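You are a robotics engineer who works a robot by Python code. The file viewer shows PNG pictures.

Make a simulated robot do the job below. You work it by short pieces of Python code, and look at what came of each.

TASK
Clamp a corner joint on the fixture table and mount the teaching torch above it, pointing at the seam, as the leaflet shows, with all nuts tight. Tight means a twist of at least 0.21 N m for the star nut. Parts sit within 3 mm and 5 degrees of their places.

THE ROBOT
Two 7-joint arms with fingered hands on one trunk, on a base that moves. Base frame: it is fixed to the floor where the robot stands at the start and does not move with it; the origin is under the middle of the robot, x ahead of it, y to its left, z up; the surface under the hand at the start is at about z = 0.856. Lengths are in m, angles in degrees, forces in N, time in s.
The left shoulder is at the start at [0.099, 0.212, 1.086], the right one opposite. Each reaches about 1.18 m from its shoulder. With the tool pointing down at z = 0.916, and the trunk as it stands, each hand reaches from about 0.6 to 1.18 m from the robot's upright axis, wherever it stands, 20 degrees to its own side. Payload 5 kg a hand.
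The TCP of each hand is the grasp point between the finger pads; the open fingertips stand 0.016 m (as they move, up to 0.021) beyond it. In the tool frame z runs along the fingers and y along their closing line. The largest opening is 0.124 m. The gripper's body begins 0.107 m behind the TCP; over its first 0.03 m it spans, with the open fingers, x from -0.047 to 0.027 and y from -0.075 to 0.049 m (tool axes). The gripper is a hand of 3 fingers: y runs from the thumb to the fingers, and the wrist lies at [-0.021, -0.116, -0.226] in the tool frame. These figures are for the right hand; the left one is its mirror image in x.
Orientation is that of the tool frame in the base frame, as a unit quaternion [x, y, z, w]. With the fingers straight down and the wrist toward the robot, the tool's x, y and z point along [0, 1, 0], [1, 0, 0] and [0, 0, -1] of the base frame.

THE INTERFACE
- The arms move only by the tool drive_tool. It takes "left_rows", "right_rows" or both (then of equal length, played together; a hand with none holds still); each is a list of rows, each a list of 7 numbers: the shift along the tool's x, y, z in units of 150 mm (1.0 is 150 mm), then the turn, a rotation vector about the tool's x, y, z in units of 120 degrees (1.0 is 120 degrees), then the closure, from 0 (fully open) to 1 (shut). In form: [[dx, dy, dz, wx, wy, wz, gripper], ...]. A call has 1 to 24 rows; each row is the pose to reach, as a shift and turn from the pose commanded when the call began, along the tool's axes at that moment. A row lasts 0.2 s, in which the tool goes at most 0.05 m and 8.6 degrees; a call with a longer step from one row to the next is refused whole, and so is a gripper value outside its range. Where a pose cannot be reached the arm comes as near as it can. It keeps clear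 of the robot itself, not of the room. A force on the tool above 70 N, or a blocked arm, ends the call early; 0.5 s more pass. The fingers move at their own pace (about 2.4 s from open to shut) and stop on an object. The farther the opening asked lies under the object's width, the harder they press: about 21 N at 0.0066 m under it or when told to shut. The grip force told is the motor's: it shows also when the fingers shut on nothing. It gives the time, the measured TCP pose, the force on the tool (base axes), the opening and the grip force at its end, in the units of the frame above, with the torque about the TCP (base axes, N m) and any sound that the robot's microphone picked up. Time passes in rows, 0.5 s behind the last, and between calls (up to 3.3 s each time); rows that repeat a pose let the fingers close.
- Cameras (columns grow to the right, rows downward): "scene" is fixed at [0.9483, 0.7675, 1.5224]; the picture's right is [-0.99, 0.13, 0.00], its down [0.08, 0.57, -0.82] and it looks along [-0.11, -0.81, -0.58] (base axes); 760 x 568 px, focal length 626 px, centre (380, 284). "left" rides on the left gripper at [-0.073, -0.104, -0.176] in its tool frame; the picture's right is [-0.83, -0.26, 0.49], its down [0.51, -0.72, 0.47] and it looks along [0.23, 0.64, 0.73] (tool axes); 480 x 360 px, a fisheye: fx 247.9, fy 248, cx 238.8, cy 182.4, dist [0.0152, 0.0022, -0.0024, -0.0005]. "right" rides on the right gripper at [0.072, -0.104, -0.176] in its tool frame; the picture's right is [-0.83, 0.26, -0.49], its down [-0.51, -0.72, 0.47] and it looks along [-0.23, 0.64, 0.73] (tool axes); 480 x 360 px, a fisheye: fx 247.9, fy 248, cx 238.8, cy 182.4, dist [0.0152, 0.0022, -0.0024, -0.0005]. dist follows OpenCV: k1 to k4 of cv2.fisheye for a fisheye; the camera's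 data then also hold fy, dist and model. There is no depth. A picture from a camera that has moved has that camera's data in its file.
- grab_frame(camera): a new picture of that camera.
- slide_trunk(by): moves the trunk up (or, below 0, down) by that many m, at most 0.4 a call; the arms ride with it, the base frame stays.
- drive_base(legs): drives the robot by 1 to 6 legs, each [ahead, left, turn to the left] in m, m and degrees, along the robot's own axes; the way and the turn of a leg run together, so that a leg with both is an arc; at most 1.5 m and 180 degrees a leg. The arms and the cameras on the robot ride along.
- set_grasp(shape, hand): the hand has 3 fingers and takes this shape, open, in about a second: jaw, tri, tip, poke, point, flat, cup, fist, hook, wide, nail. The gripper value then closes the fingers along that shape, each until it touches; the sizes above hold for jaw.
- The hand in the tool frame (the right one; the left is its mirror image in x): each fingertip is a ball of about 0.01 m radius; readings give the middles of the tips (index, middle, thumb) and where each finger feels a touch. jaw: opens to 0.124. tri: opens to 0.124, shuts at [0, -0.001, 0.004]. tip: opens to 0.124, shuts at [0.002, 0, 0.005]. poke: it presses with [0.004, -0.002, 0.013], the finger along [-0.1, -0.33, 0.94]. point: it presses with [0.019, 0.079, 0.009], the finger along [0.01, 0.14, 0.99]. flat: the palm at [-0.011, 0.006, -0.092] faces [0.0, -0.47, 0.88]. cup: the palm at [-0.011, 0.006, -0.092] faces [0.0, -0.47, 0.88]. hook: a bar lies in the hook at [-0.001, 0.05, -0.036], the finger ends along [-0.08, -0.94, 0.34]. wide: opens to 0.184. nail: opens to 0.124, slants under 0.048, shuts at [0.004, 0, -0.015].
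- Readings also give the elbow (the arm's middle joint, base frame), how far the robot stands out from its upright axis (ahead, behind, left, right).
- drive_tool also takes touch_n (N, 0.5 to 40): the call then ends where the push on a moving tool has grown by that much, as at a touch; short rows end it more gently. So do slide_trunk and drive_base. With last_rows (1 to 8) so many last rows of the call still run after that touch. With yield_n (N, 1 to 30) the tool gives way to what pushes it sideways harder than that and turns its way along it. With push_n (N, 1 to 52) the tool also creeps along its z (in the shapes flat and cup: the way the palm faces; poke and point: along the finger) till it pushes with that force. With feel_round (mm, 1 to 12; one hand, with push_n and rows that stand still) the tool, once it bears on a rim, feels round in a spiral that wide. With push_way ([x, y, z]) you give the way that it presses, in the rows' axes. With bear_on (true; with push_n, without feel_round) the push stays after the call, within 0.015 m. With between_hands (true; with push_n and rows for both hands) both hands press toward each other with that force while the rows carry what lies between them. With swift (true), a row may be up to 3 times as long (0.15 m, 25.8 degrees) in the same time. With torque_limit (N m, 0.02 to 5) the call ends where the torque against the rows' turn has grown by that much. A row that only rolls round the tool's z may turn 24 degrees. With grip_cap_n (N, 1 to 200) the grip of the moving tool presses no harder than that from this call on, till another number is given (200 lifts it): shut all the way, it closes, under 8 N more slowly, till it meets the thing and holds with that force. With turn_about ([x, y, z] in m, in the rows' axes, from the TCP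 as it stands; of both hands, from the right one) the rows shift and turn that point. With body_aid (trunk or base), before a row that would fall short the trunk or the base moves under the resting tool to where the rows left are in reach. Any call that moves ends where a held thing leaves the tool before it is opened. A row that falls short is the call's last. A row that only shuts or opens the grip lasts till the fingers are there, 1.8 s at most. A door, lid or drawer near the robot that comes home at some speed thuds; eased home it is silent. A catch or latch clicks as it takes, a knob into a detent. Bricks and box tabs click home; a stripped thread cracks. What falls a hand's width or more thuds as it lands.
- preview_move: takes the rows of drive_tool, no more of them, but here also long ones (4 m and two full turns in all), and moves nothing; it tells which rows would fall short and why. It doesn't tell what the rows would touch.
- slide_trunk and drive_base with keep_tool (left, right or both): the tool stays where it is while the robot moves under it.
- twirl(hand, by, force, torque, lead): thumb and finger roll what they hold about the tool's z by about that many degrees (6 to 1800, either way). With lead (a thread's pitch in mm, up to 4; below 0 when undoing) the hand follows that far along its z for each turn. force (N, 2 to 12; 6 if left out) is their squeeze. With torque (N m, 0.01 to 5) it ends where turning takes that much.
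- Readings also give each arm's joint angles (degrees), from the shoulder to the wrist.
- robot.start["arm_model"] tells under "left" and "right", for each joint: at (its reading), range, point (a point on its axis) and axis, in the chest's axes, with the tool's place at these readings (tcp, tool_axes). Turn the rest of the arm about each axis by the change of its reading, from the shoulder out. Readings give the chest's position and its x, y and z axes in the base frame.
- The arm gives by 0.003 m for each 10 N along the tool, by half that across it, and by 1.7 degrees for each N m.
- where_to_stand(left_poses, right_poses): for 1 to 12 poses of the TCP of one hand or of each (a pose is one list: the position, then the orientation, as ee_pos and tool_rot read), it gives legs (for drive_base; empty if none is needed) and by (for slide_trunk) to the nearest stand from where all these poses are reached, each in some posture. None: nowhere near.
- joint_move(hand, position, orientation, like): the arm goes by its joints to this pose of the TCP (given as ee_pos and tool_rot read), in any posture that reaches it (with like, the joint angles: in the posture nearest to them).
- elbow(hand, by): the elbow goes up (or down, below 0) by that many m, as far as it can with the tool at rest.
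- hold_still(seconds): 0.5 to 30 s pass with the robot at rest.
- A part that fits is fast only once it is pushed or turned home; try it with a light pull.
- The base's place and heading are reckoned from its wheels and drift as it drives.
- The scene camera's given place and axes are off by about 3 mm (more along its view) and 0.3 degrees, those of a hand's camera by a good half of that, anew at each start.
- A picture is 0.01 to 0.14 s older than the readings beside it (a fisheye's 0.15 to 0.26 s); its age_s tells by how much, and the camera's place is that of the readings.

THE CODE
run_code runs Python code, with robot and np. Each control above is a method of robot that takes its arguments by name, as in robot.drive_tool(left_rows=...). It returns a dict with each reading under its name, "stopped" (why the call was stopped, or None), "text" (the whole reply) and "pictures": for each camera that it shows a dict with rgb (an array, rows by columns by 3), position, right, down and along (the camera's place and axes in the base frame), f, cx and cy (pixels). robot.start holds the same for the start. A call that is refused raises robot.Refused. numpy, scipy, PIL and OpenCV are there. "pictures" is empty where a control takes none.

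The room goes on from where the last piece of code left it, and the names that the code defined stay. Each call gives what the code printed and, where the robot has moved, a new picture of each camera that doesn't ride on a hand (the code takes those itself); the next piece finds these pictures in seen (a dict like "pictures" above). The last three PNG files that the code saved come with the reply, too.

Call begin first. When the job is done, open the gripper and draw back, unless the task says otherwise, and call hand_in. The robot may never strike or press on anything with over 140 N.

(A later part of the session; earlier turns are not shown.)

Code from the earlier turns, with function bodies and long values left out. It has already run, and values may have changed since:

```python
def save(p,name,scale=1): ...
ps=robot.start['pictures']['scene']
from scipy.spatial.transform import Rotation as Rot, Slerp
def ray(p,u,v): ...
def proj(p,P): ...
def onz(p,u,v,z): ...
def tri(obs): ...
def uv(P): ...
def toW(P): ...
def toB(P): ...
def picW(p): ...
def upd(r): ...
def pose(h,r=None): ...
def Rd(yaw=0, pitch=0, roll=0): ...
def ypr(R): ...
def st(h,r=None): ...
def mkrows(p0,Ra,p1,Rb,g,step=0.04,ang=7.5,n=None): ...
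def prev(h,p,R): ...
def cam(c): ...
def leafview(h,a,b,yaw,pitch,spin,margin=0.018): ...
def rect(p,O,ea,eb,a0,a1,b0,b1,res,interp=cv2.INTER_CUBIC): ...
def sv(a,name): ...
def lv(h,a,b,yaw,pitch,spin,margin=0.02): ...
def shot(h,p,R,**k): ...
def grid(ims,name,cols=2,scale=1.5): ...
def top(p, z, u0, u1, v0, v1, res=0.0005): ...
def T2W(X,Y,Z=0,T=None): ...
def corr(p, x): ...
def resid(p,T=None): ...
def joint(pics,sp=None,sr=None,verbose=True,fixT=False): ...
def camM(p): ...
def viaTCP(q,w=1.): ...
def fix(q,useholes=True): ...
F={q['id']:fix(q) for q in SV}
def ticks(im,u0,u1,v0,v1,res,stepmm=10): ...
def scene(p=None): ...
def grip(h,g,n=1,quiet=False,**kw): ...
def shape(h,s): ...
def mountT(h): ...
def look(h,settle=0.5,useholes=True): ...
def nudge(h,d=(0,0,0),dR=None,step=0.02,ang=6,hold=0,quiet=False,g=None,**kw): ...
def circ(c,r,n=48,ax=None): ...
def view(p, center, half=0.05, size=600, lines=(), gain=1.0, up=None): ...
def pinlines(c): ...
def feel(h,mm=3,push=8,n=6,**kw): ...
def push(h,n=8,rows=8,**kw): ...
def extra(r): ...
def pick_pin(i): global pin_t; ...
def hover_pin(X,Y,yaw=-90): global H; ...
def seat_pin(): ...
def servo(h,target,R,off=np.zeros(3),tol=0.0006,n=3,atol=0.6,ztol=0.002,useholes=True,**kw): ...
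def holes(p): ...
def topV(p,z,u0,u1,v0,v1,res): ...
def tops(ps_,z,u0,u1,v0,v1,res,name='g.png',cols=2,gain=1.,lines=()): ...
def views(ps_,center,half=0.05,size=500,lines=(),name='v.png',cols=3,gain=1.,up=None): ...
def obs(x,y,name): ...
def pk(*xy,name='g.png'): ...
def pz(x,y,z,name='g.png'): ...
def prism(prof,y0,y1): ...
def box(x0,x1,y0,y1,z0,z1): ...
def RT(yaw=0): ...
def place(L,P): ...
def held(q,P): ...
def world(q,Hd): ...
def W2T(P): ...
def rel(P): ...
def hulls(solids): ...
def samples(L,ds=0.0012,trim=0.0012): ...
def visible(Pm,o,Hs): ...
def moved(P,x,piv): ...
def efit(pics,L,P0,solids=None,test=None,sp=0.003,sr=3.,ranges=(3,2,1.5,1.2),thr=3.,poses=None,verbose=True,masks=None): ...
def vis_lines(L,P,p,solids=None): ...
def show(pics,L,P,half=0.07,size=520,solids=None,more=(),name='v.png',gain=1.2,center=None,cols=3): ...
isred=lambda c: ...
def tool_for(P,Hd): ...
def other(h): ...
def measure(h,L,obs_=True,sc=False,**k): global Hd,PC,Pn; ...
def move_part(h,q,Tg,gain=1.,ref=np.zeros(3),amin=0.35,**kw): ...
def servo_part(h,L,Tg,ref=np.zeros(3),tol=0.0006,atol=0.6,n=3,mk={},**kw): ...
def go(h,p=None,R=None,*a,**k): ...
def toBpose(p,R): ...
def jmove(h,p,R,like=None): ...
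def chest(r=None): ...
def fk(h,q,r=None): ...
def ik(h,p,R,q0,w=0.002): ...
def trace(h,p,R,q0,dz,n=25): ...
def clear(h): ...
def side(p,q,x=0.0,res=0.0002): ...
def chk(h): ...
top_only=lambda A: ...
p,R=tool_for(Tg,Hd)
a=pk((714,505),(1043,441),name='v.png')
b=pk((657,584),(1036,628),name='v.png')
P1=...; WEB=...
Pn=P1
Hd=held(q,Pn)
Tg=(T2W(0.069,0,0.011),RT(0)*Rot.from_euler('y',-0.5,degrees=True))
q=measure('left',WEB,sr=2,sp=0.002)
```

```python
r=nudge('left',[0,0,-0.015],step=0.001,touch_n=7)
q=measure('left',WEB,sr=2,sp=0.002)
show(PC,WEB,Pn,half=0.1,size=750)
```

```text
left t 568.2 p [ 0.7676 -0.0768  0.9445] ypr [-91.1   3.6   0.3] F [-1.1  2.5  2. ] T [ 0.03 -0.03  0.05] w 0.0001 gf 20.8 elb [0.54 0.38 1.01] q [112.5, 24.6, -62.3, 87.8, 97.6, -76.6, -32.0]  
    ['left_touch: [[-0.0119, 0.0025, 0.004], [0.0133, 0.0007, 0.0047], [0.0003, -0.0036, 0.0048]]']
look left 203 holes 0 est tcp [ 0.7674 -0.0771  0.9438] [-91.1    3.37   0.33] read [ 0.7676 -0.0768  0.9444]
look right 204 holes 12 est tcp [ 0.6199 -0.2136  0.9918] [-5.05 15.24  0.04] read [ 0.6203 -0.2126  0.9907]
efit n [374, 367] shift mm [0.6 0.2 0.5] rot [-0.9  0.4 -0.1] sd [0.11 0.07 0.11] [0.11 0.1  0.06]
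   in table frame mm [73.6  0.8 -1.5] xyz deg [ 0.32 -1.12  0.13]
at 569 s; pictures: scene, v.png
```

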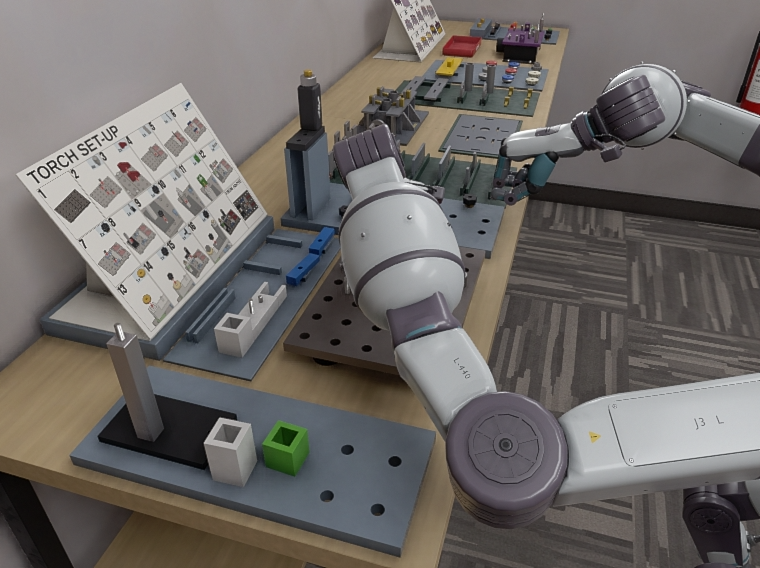

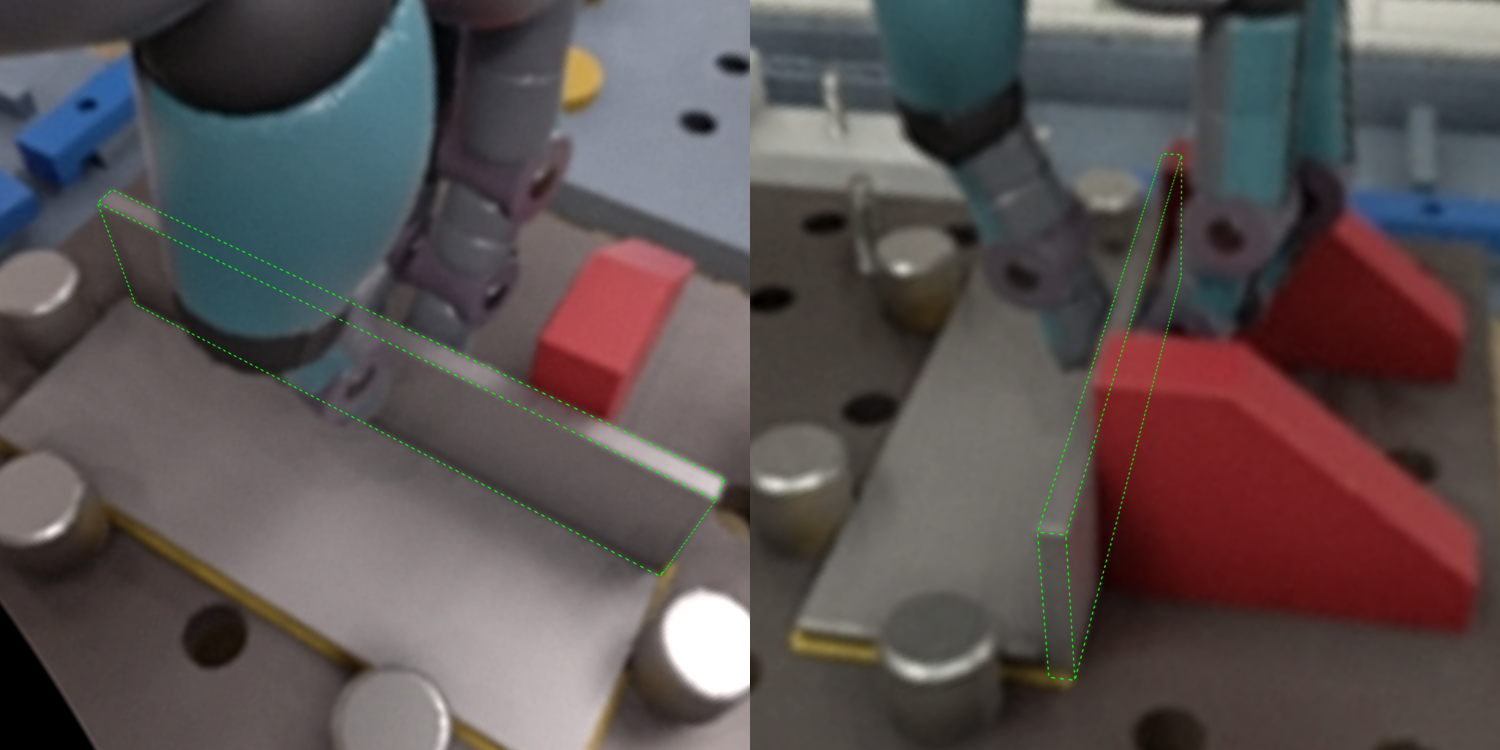

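```python
grip('left',0.9,2,quiet=True); grip('left',0.8,2); nudge('left',[0,0,0.075],step=0.008,touch_n=4,quiet=True)
q=look('left'); qr=look('right',0)
UP=efit([q,qr],WEB,Pn,sr=2,sp=0.002,masks=[lambda A:A[:,2]>0.912]*2); rel(UP)
show([q,qr],WEB,UP,half=0.1,size=700)
go('left',[0.80,0.10,1.04],Rd(-40,10),quiet=True); a=look('left')
go('right',[0.78,-0.22,1.04],Rd(0,5),quiet=True); go('right',[0.94,-0.20,1.0],Rd(0,0),quiet=True); b=look('right'); clear('right')
go('right',[0.86,-0.21,1.0],Rd(5,10),quiet=True); c=look('right')
tops([a,b,c,F[14]],0.876,0.92,1.0,-0.23,-0.01,0.0003,cols=2,gain=1.5)
```

```text
left t 571.9 p [ 0.7676 -0.0767  0.9447] ypr [-91.1   3.4   0.2] F [ 0.4  0.5 -0.6] T [-0.01  0.    0.  ] w 0.0235 gf 0.1 elb [0.54 0.38 1.01] q [112.5, 24.6, -62.2, 87.8, 97.7, -76.7, -32.1]  
   tips [[-0.0119, 0.0217, 0.0046], [0.0125, 0.0223, 0.0046], [0.0013, -0.0235, 0.0043]] []
look left 205 holes 1 est tcp [ 0.7665 -0.0781  1.0163] [-91.13   3.41   0.18] read [ 0.7676 -0.0778  1.0161]
look right 206 holes 11 est tcp [ 0.6202 -0.2139  0.9917] [-5.05 15.17  0.07] read [ 0.6205 -0.213   0.9906]
efit n [247, 287] shift mm [-0.7  0.5  0.7] rot [2.5 0.1 0. ] sd [0.19 0.22 0.17] [0.55 0.17 0.07]
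   in table frame mm [72.1  0.1 -0.8] xyz deg [0.23 1.33 0.16]
look left 207 holes 15 est tcp [0.8023 0.1007 1.0405] [-40.23  10.27  -0.28] read [0.8026 0.1017 1.0403]
!! off by 0.0079 []
right t 581.7 p [ 0.9478 -0.2013  1.0003] ypr [-0.1  0.6  0.1] F [-0.1 -1.2 -0.1] T [ 0.02 -0.   -0.01] w 0.0001 gf 0.0 elb [ 0.5  -0.48  1.07] q [118.8, 37.0, -63.0, 82.2, 56.6, -82.8, 39.0]  
look right 208 holes 1 est tcp [ 0.9472 -0.2013  1.    ] [-0.05  0.62  0.11] read [ 0.9478 -0.2015  1.0004]
    right elbow [ 0.5  -0.47  1.07] wrist [ 0.83 -0.22  1.22] lowest over bench 1.038
look right 209 holes 2 est tcp [ 0.8575 -0.2094  0.9999] [4.65 9.6  0.42] read [ 0.8571 -0.2099  0.9987]
at 584 s; pictures: scene, v.png, g.png
```

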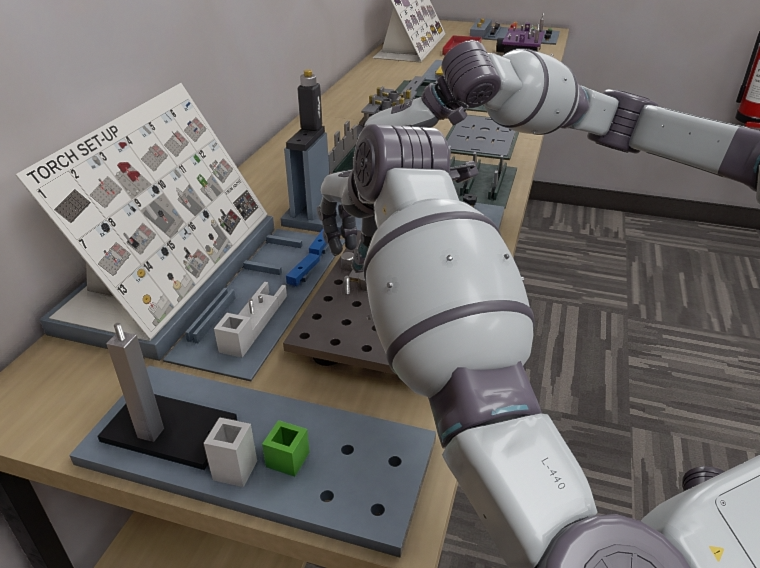

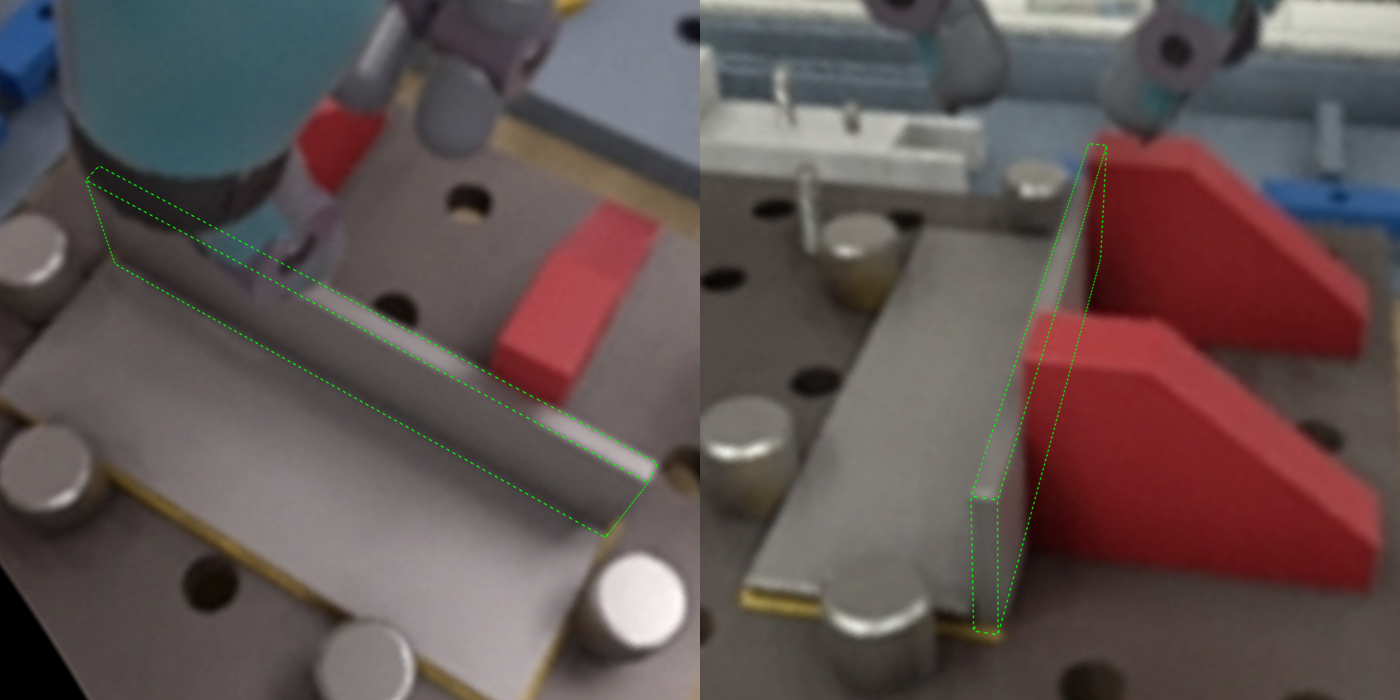

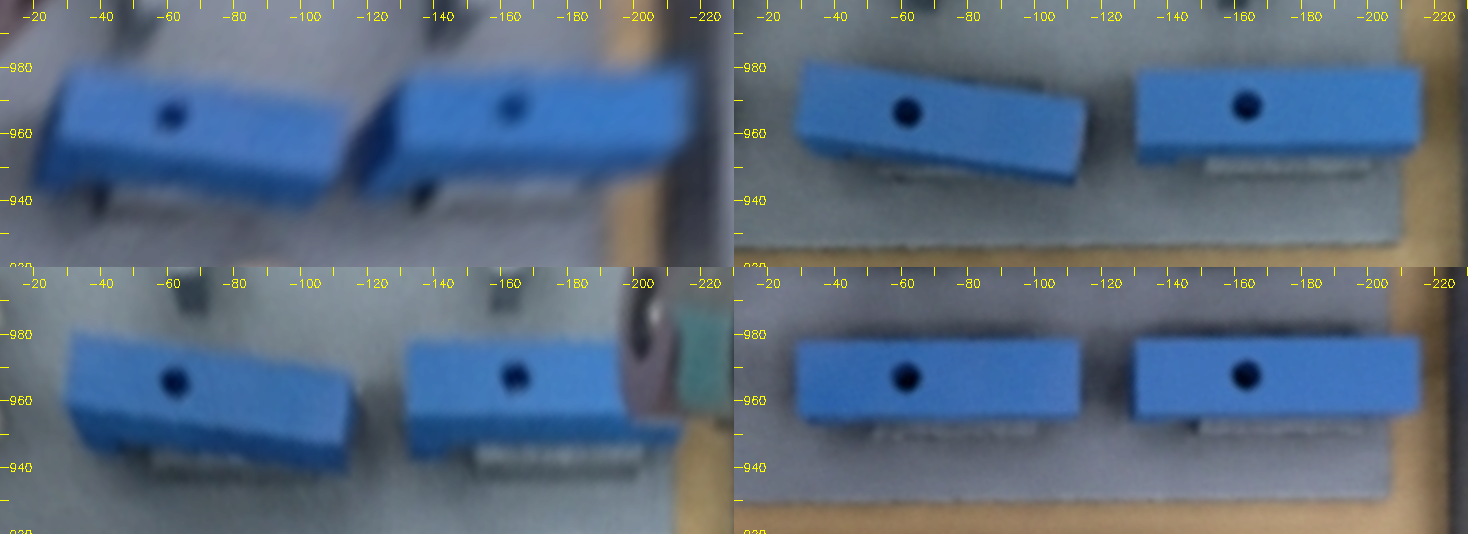

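```python
views([F[135],F[134],F[209],F[37],F[207],scene(ps)],[0.966,-0.07,0.868],0.06,520,gain=1.5)
views([F[16],F[23],F[24],F[192],F[207],F[162]],T2W(-0.025,-0.075,0.02),0.04,400,gain=1.3,name='v2.png',lines=[[np.array([T2W(-0.025,-0.075,0.0),T2W(-0.025,-0.075,0.04)])]])
```

```text
at 584 s; pictures: v.png, v2.png
```

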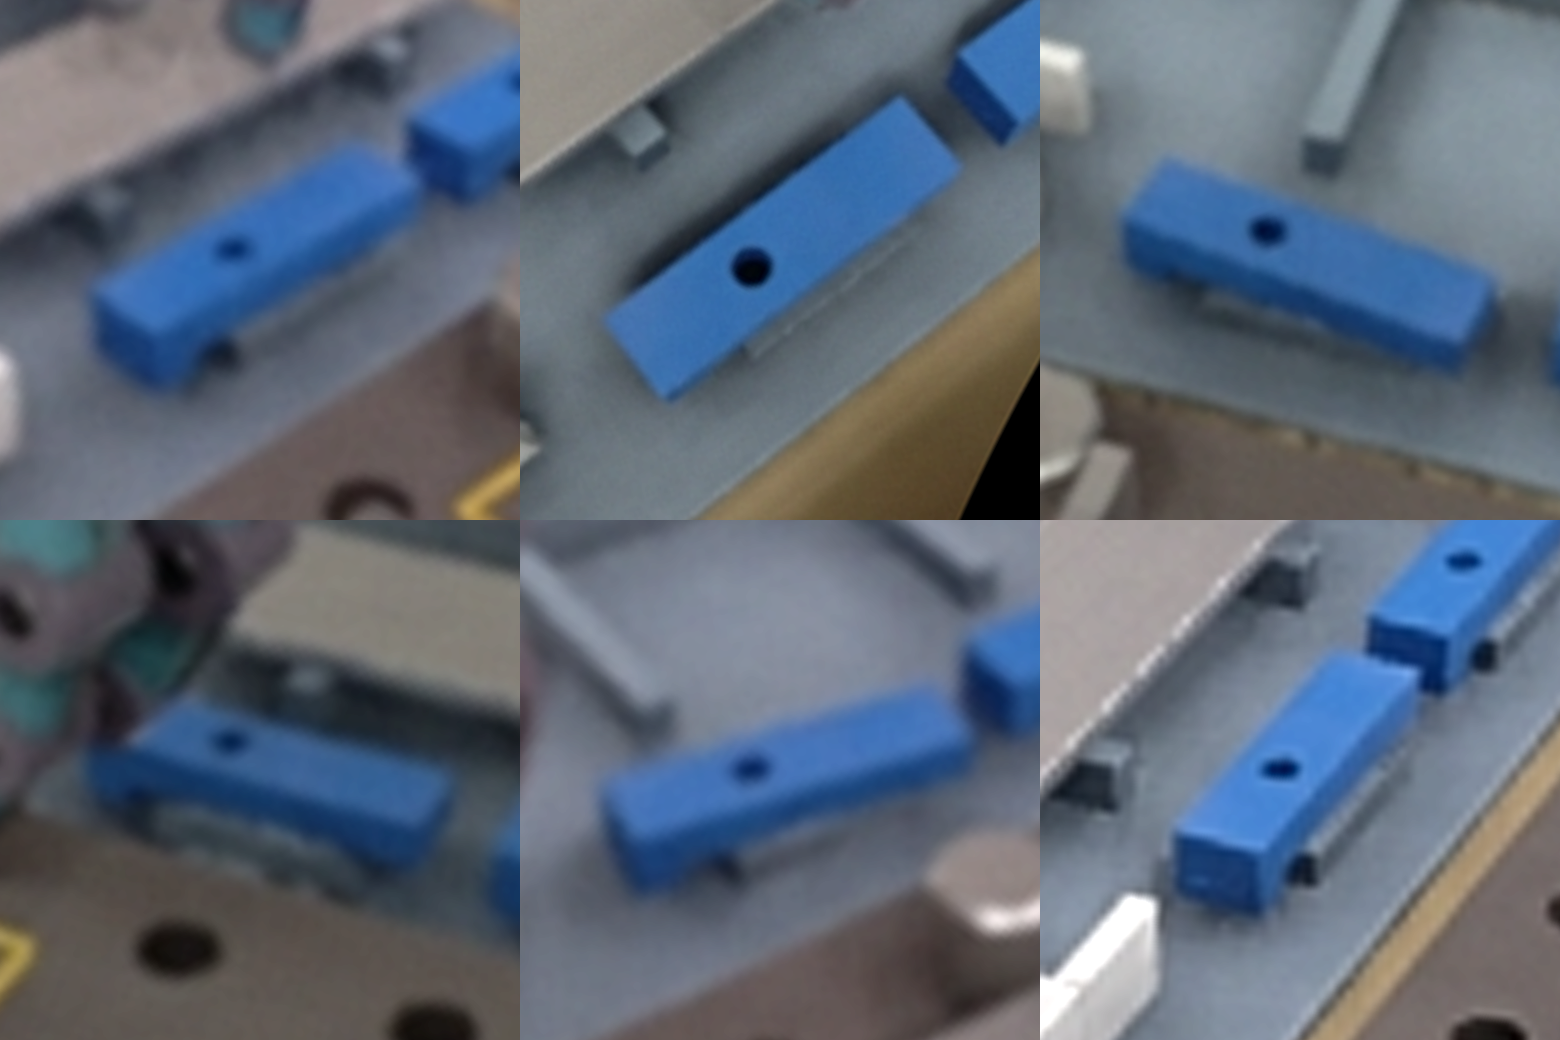

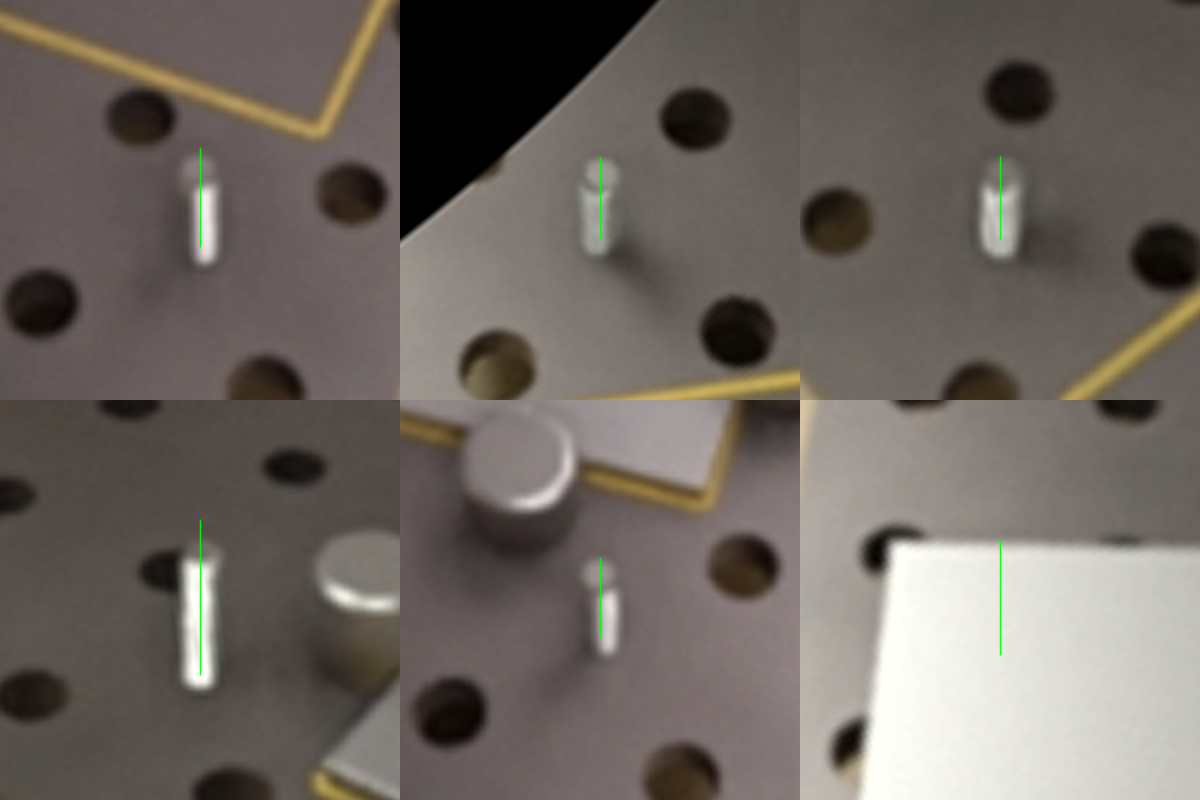

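```python
print(W2T(pk((199,172),(601,175),(1001,176),(201,553),(599,575),name='v2.png')))
a=pk((152,325),(665,400),(1262,850),name='v.png'); b=pk((158,392),(1260,916),name='v.png'); print(a-b)
a=pk((424,178),(961,166),(1419,669),(428,832),name='v.png'); b=pk((418,208),(1413,716),(418,872),name='v.png'); print(a-b)
CB=box(-.0325,.0525,-.011,.011,-.012,0); CH=box(-.0325,-.0205,-.011,.011,-.018,-.012)
CLAMP=prism([(-.0325,-.018),(-.0205,-.018),(-.0205,-.012),(.0525,-.012),(.0525,0),(-.0325,0)],-.011,.011)+[circ([0,0,0],0.0045,24)]
isblue=lambda c:(c[:,2]>1.5*c[:,0])
ck=dict(solids=[CB,CH],test=isblue)
C1=efit([F[207],F[208],F[209]],CLAMP,(np.array([0.966,-0.062,0.876]),RT(-8.5)),**ck); rel(C1)
C2=efit([F[207],F[208],F[209],F[14],F[135]],CLAMP,(np.array([0.9675,-0.1635,0.876]),RT(0)),**ck); rel(C2)
show([F[207],F[208],F[209]],CLAMP,C1,solids=[CB,CH],half=0.06,gain=1.5)
show([F[135],F[208],F[37]],CLAMP,C2,solids=[CB,CH],half=0.06,gain=1.5,name='v2.png')
```

```text
[0.6914 0.0212 0.9355] miss mm [0.3, 0.1, 0.2, 0.2, 0.2]
[-0.025  -0.0748  0.0315]
[ 0.9558 -0.0299  0.8764] miss mm [1.0, 0.9, 0.3]
[ 0.9565 -0.0302  0.8575] miss mm [0.1, 0.1]
[-0.0007  0.0003  0.0189]
[ 0.957  -0.1154  0.8744] miss mm [0.4, 0.0, 0.5, 0.1]
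[ 0.9574 -0.114   0.8635] miss mm [1.7, 0.9, 1.0]
[-0.0004 -0.0014  0.0109]
efit n [310, 313, 306] shift mm [ 1.2  0.3 -1.8] rot [ 0.3 -1.8  0. ] sd [0.12 0.1  0.19] [0.36 0.45 0.22]
   in table frame mm [ 60.  200.1 -29.7] xyz deg [ 1.72  0.59 -8.47]
efit n [314, 323, 264, 288, 314] shift mm [ 0.9 -0.1 -1. ] rot [-0.1 -2.8  0.2] sd [0.09 0.09 0.15] [0.25 0.43 0.15]
   in table frame mm [161.9 200.5 -29. ] xyz deg [ 2.84 -0.08  0.18]
at 584 s; pictures: v.png, v2.png
```

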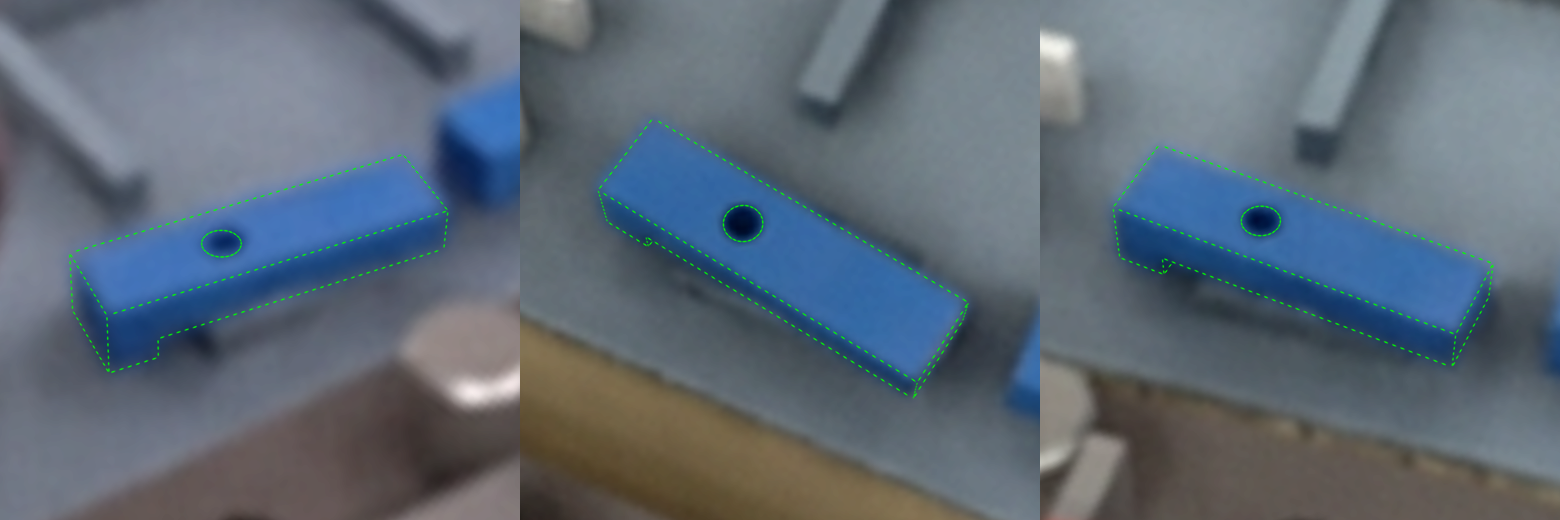

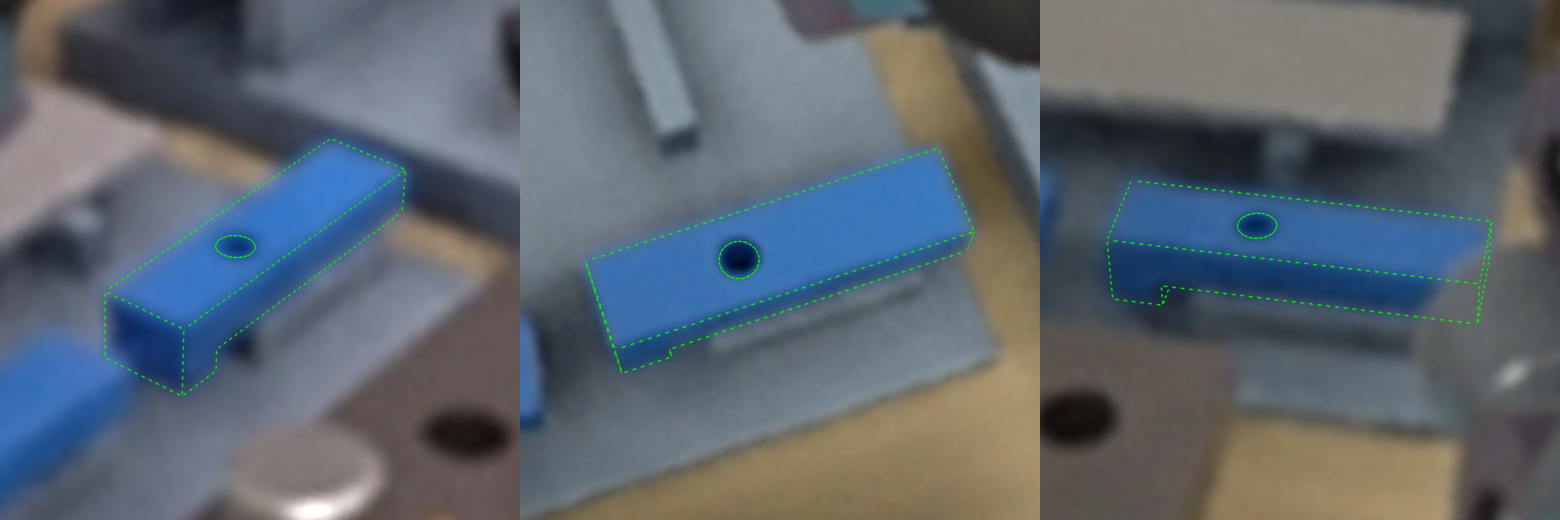

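```python
go('right',[0.78,-0.26,1.04],Rd(5,10),quiet=True); go('right',[0.66,-0.27,1.0],Rd(10,15),quiet=True)
def flat(P):
    return (P[0],Rot.from_euler('z',P[1].as_euler('xyz')[2]))
def yaw_of(P): return np.degrees(P[1].as_euler('xyz')[2])+90
def pick_clamp(C,xg):
    global Hd
    C=flat(C); Rg=Rd(yaw_of(C),0.8); G=C[0]+C[1].apply([xg,0.0012,0]); G[2]=0.877
    print(prev('left',G,Rg)['text'][:100])
    go('left',[G[0],G[1],1.02],Rg,g=0.70,quiet=True); go('left',G+[0,0,0.05],Rg,quiet=True); clear('left')
    q=look('left'); C=efit([q],CLAMP,C,sr=[0.3,0.3,2],sp=[0.002,0.002,0.0003],**ck); G=C[0]+C[1].apply([xg,0.0012,0]); G[2]=0.877
    nudge('left',G+[0,0,0.02]-q['ep'],dR=Rg*q['eR'].inv(),quiet=True,touch_n=3)
    q=look('left'); C=efit([q],CLAMP,C,sr=[0.3,0.3,2],sp=[0.002,0.002,0.0003],**ck); G=C[0]+C[1].apply([xg,0.0012,0]); G[2]=0.877
    r=nudge('left',G-q['ep'],step=0.002,touch_n=3)
    q=look('left'); C=efit([q],CLAMP,C,sr=[0.3,0.3,2],sp=[0.002,0.002,0.0003],**ck); Hd=held(q,C); print('hole in tool',Hd[0])
    show([q],CLAMP,C,solids=[CB,CH],half=0.06,gain=1.5,size=700)
    return C
C1=pick_clamp(C1,-0.009)
```

```text
every row is in reach
left fingertips at the last pose, as now bent (base frame): [[0.986, -0.215, 0
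    left elbow [0.57 0.31 1.06] wrist [ 0.85 -0.02  1.15] lowest over bench 0.966
look left 210 holes 0 est tcp [ 0.9693 -0.0536  0.9264] [-8.05  0.69  0.05] read [ 0.9688 -0.0535  0.9266]
efit n [261] shift mm [ 0.   1.2 -0. ] rot [ 0.  -0.2 -0.3] sd [0.14 0.11 0.27] [0.28 0.27 0.19]
look left 211 holes 0 est tcp [ 0.9705 -0.0531  0.8971] [-8.04  1.1   0.26] read [ 0.9712 -0.0519  0.8975]
efit n [259] shift mm [ 1.2 -0.9 -0.2] rot [-0.1 -0.1 -0.1] sd [0.16 0.11 0.26] [0.28 0.26 0.21]
left t 594.7 p [ 0.9705 -0.0532  0.8781] ypr [-8.1  1.1  0.1] F [ 0.  -0.1  0.6] T [-0.03 -0.03  0.01] w 0.037 gf 0.1 elb [0.57 0.31 1.03] q [117.1, 16.3, -74.2, 71.9, 50.3, -73.2, 47.0]  
look left 212 holes 0 est tcp [ 0.9701 -0.0527  0.8784] [-8.07  1.11  0.18] read [ 0.9707 -0.0531  0.8781]
efit n [265] shift mm [-0.3  0.   0.1] rot [ 0.1 -0.4 -0. ] sd [0.16 0.11 0.26] [0.28 0.25 0.21]
hole in tool [-0.009  -0.0011  0.0042]
at 595 s; pictures: scene, v.png
```

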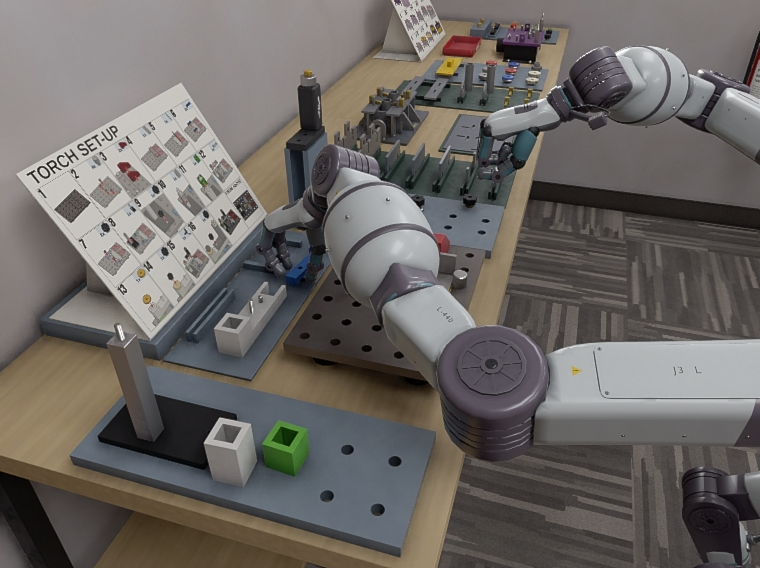

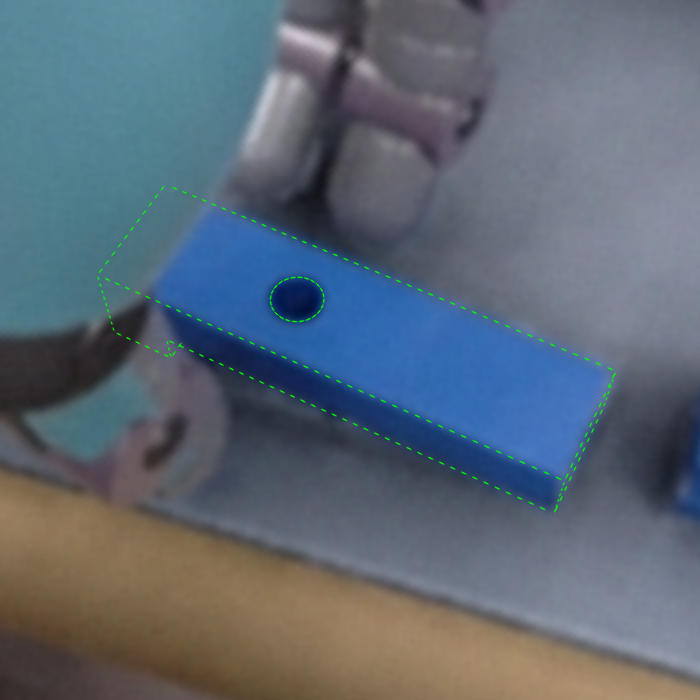

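```python
def lift_clamp(C,dz):
    global Hd
    r=nudge('left',[0,0,dz],step=0.001,touch_n=2.5)
    r=grip('left',1.0,4,grip_cap_n=18)
    q=look('left'); C=efit([q],CLAMP,C,sr=[1,1,2],sp=[0.002,0.002,0.0005],**ck); Hd=held(q,C); print('hole in tool',Hd[0])
    nudge('left',[0,0,0.015],step=0.003); nudge('left',[0,0,0.09],step=0.02,quiet=True); chk('left')
lift_clamp(C1,-0.0027)
Tg=(T2W(-0.025,0.075,0.065),RT(0)); p,R=tool_for(Tg,Hd); print(p,ypr(R))
go('left',[p[0],p[1],0.985],R,step=0.025,quiet=True); go('left',p,R,step=0.01,quiet=True)
go('right',[0.74,-0.17,1.0],Rd(30,15),quiet=True)
q=measure('left',CLAMP,sr=3,sp=0.002,**ck)
STUD=lambda X,Y,h=0.0315:[circ(T2W(X,Y,h),0.004,24)]
show(PC,CLAMP,Pn,solids=[CB,CH],half=0.06,gain=1.5,size=700,more=[STUD(-0.025,0.075)])
```

```text
left t 596.1 p [ 0.9698 -0.0514  0.8777] ypr [-8.1  1.   0.2] F [0.1 0.2 0.1] T [-0.02 -0.01 -0.03] w 0.037 gf 0.0 elb [0.56 0.31 1.03] q [117.0, 16.3, -74.1, 71.7, 50.2, -73.1, 46.9]  
left t 597.8 p [ 0.9699 -0.0513  0.8781] ypr [-8.1  1.1  0.2] F [-0.2 -0.1  2. ] T [-0.02 -0.02  0.03] w 0.02 gf 18.2 elb [0.56 0.31 1.03] q [117.0, 16.3, -74.1, 71.7, 50.2, -73.1, 46.9]  
   tips [[-0.0121, 0.0175, 0.0027], [0.0133, 0.0146, 0.0034], [-0.0013, -0.0212, 0.003]] ['left_touch: [[-0.0132, 0.0117, 0.0062], [0.0121, 0.0082, 0.0042], [0.0001, -0.014, 0.004]]']
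look left 213 holes 0 est tcp [ 0.9702 -0.0519  0.8777] [-8.02  1.14  0.2 ] read [ 0.97   -0.0513  0.878 ]
efit n [133] shift mm [ 1.1 -0.2  0.2] rot [ 0.2  0.1 -0.8] sd [0.27 0.14 0.41] [0.76 0.71 0.51]
hole in tool [-0.0098  0.0001  0.0034]
left t 599.8 p [ 0.9713 -0.0517  0.8912] ypr [-8.1  1.   0.2] F [-0.4  0.4 -2.1] T [ 0.05 -0.01  0.01] w 0.0195 gf 18.2 elb [0.57 0.31 1.03] q [117.7, 16.2, -73.5, 71.7, 50.6, -74.0, 46.5]  
    ['left_touch: [[-0.0129, 0.0102, 0.0037], [0.0121, 0.0076, 0.0037], [-0.0001, -0.0127, 0.0034]]']
   w 0.0195 [[-0.0124, 0.0101, 0.0042], [0.012, 0.0072, 0.0041], [0.0003, -0.0132, 0.0033]]
[0.8408 0.0322 0.9723] [ 1.6533  0.6291 -0.1774]
look left 214 holes 3 est tcp [0.8418 0.0305 0.9734] [ 1.52  0.55 -0.09] read [0.8428 0.0321 0.9732]
look right 215 holes 15 est tcp [ 0.7423 -0.1686  0.9979] [29.67 15.44  0.28] read [ 0.7434 -0.1682  0.9978]
efit n [237, 238] shift mm [-2.4  0.1  3.7] rot [1.2 1.  4.6] sd [0.15 0.08 0.19] [0.36 0.42 0.27]
   in table frame mm [-23.3  73.2  69.9] xyz deg [-1.06  1.29  4.47]
at 606 s; pictures: scene, v.png
```

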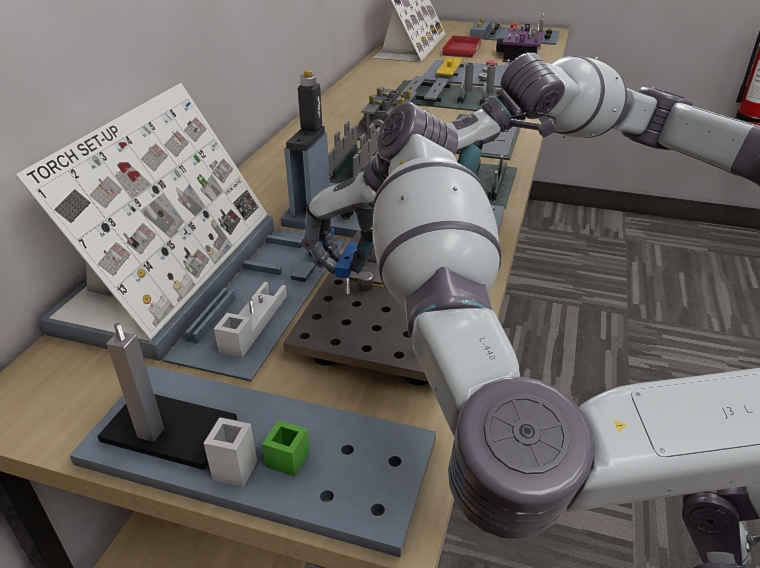

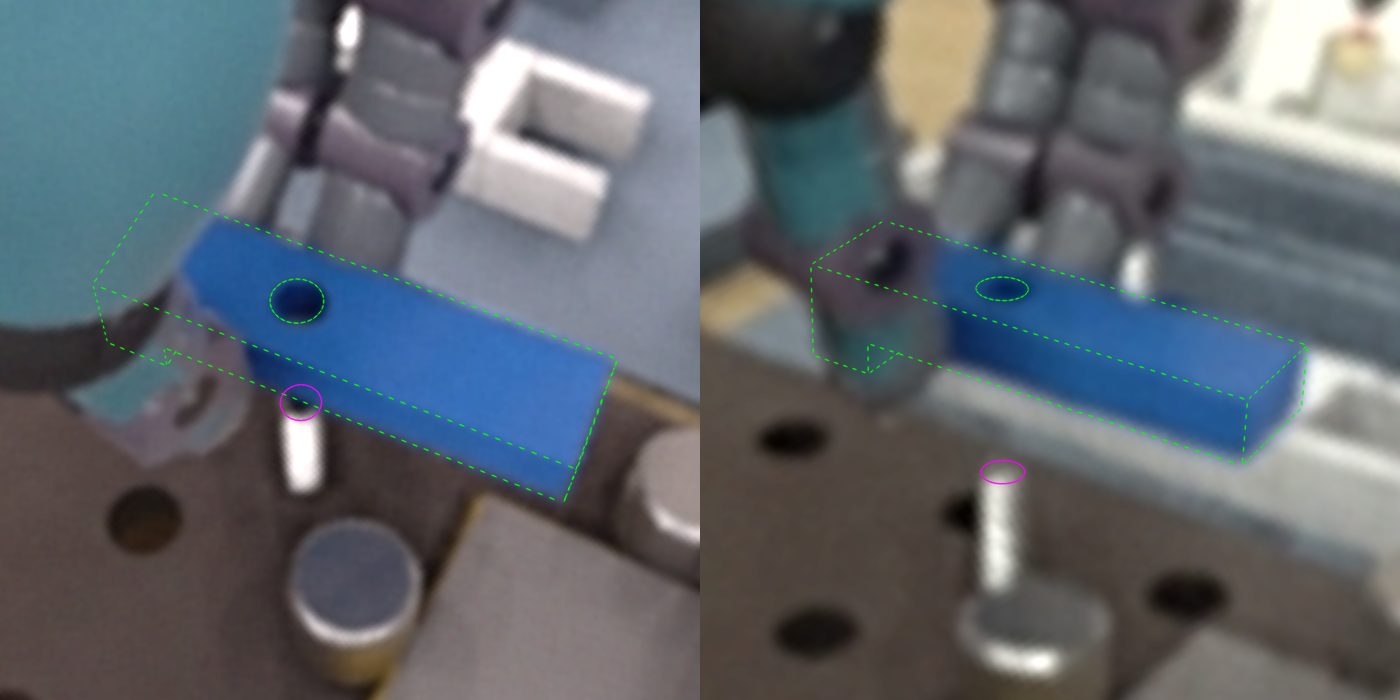

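```python
mkc=dict(sr=2,sp=0.0015,**ck)
Tg=(T2W(-0.025,0.075,0.0475),RT(0)); move_part('left',q,Tg,step=0.006,touch_n=3)
q=servo_part('left',CLAMP,Tg,ref=np.array([0,0,-.012]),mk=mkc,touch_n=3,tol=0.0005,atol=1.0,n=4)
r=nudge('left',[0,0,-0.012],step=0.001,touch_n=3)
q=measure('left',CLAMP,**mkc)
show(PC,CLAMP,Pn,solids=[CB,CH],half=0.06,gain=1.5,size=700,more=[STUD(-0.025,0.075)])
```

```text
look left 216 holes 1 est tcp [0.843  0.0323 0.9509] [-3.06  1.56 -1.43] read [0.8429 0.0309 0.9509]
look right 217 holes 14 est tcp [ 0.7433 -0.1682  0.9978] [29.66 15.45  0.32] read [ 0.743  -0.1685  0.9981]
efit n [222, 238] shift mm [ 1.1  0.2 -2. ] rot [ 1.1 -1.   0.7] sd [0.16 0.11 0.21] [0.4 0.4 0.3]
   in table frame mm [-25.4  74.5  45.7] xyz deg [0.86 1.01 0.61]
   err [ 0.3 -0.7  1.8] 1.46
look left 218 holes 1 est tcp [0.8434 0.0312 0.9524] [-3.55  0.76 -2.07] read [0.8434 0.0307 0.9525]
look right 219 holes 14 est tcp [ 0.7432 -0.168   0.9977] [29.65 15.48  0.34] read [ 0.743  -0.1685  0.998 ]
efit n [219, 238] shift mm [-0.  -0.5  0.6] rot [-0.5 -0.   0.4] sd [0.15 0.1  0.19] [0.38 0.39 0.29]
   in table frame mm [-23.9  74.8  47.9] xyz deg [ 0.02 -0.08  0.49]
   err [ 0.2  1.1 -0.4] 0.49
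look left 220 holes 1 est tcp [0.8455 0.0316 0.9517] [-4.    0.82 -2.11] read [0.8458 0.0323 0.9521]
look right 221 holes 15 est tcp [ 0.7432 -0.1681  0.9979] [29.65 15.48  0.29] read [ 0.743  -0.1685  0.998 ]
efit n [219, 225] shift mm [ 0.8  0.1 -1.3] rot [-0.  -0.2 -0.1] sd [0.16 0.1  0.21] [0.47 0.41 0.34]
   in table frame mm [-24.4  77.6  45.9] xyz deg [ 0.31 -0.15 -0.09]
   err [-2.6  0.6  1.6] 0.35
look left 222 holes 1 est tcp [0.8437 0.0313 0.9536] [-4.02  0.91 -2.08] read [0.8436 0.0311 0.9542]
look right 223 holes 14 est tcp [ 0.7433 -0.1681  0.9977] [29.66 15.46  0.32] read [ 0.743  -0.1685  0.998 ]
efit n [218, 209] shift mm [ 0.8  0.2 -1.5] rot [ 0.5 -0.1  0.2] sd [0.17 0.11 0.21] [0.49 0.43 0.37]
   in table frame mm [-24.3  76.6  46.3] xyz deg [0.48 0.31 0.11]
   err [-1.7  0.7  1.2] 0.59
look left 224 holes 2 est tcp [0.8413 0.0311 0.9541] [-4.01  0.29 -2.28] read [0.8415 0.0314 0.9546]
look right 225 holes 13 est tcp [ 0.7433 -0.1679  0.9976] [29.65 15.47  0.36] read [ 0.743  -0.1686  0.998 ]
efit n [218, 235] shift mm [-0.8 -0.1  1.5] rot [0.2 0.2 0.2] sd [0.15 0.1  0.19] [0.43 0.41 0.32]
   in table frame mm [-23.8  73.3  48.4] xyz deg [-0.32  0.34  0.27]
   err [ 1.7  1.1 -0.9] 0.54
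left t 614.5 p [0.8414 0.0329 0.9484] ypr [-4.   0.2 -2.3] F [ 0.4 -0.4 -1.6] T [ 0.02 -0.04  0.03] w 0.0184 gf 18.1 elb [0.52 0.44 1.05] q [117.7, 32.5, -69.7, 99.9, 54.5, -85.8, 58.7] STOP: stopped in row 10 (left hand): the force on the tool changed by as much as was asked; the commanded pose now lies on the row's line, as far along as the tool got
    ['left_touch: [[-0.013, 0.0101, 0.0045], [0.0116, 0.0078, 0.0044], [0.0, -0.0133, 0.0034]]']
look left 226 holes 2 est tcp [0.8418 0.0314 0.9486] [-3.99  0.31 -2.2 ] read [0.8422 0.0311 0.9488]
look right 227 holes 14 est tcp [ 0.7432 -0.168   0.9976] [29.66 15.48  0.35] read [ 0.7451 -0.1689  0.998 ]
efit n [237, 243] shift mm [-0.3 -0.1  0.7] rot [-1.5 -0.1 -0.7] sd [0.16 0.08 0.21] [0.36 0.42 0.27]
   in table frame mm [-24.4  73.5  43.4] xyz deg [-0.15 -1.11 -0.43]
at 615 s; pictures: scene, v.png
```

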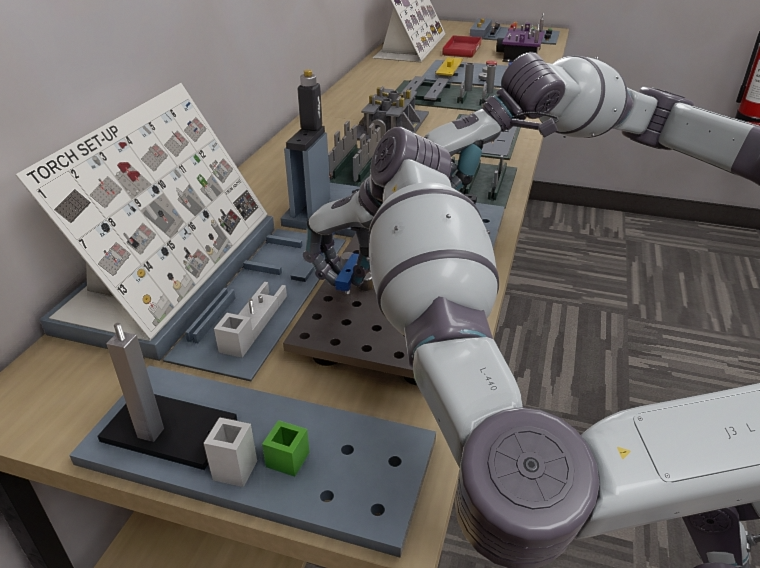

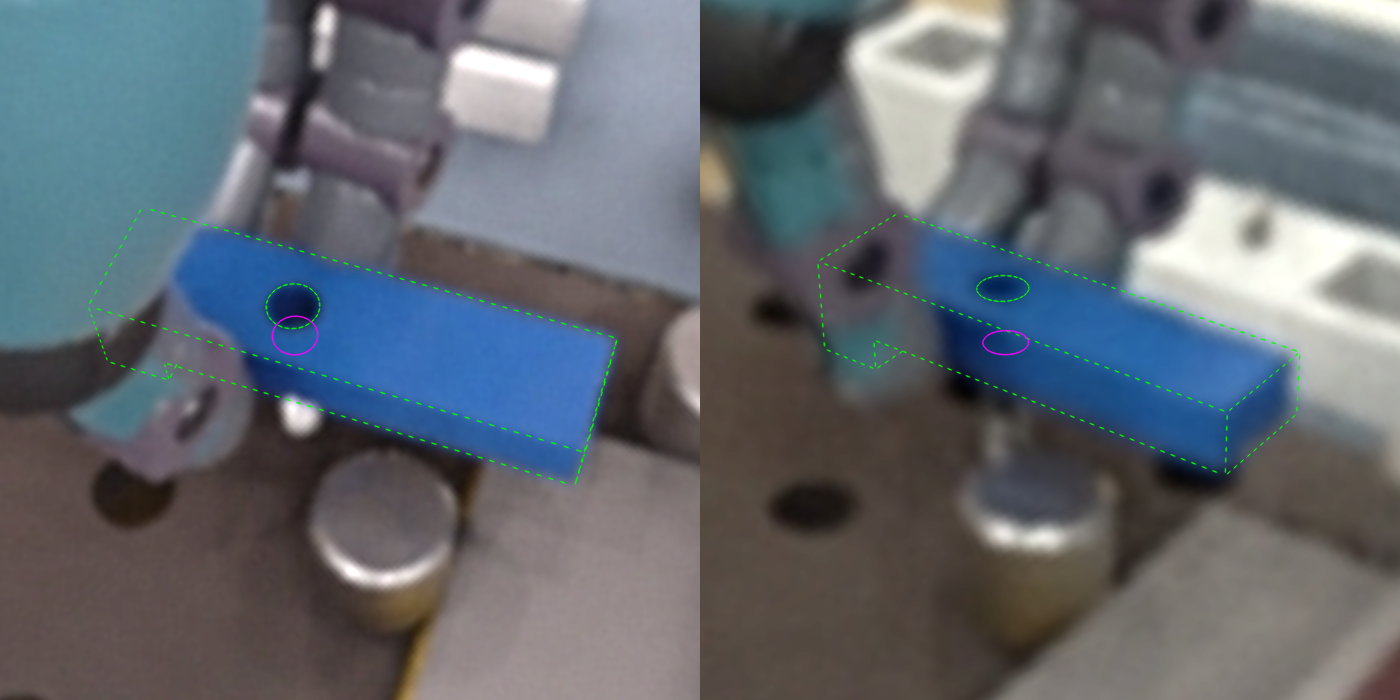

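```python
r=feel('left',3,5)
q=measure('left',CLAMP,sr=3,sp=0.002,**ck)
show(PC,CLAMP,Pn,solids=[CB,CH],half=0.06,gain=1.5,size=700,more=[STUD(-0.025,0.075)])
```

```text
left t 625.4 p [0.8448 0.0336 0.9222] ypr [-3.4  0.9 -2.7] F [ 1.2 -0.9  0. ] T [-0.02 -0.06  0.  ] w 0.0168 gf 18.0 elb [0.52 0.44 1.03] q [114.7, 32.8, -69.2, 100.4, 51.7, -84.7, 59.3] STOP: stopped in row 6 (left hand): it sank and bears again, or is held from two sides; the commanded pose is now the measured one
    ['left_touch: [[-0.0135, 0.0103, 0.004], [0.0108, 0.0074, 0.0049], [0.0003, -0.0134, 0.0039]]', 'the left tool went since the first touch: [0.0024, 0.0011, -0.026]']
look left 228 holes 2 est tcp [0.8439 0.0339 0.9221] [-3.47  0.82 -2.67] read [0.8448 0.0335 0.9222]
look right 229 holes 12 est tcp [ 0.7432 -0.168   0.9978] [29.67 15.49  0.33] read [ 0.7451 -0.1689  0.998 ]
efit n [170, 182] shift mm [-0.4 -0.2  0.2] rot [ 1.9 -0.   1.2] sd [0.2  0.11 0.27] [0.47 0.47 0.34]
   in table frame mm [-26.3  75.3  17.4] xyz deg [0.36 0.29 1.31]
at 626 s; pictures: scene, v.png
```

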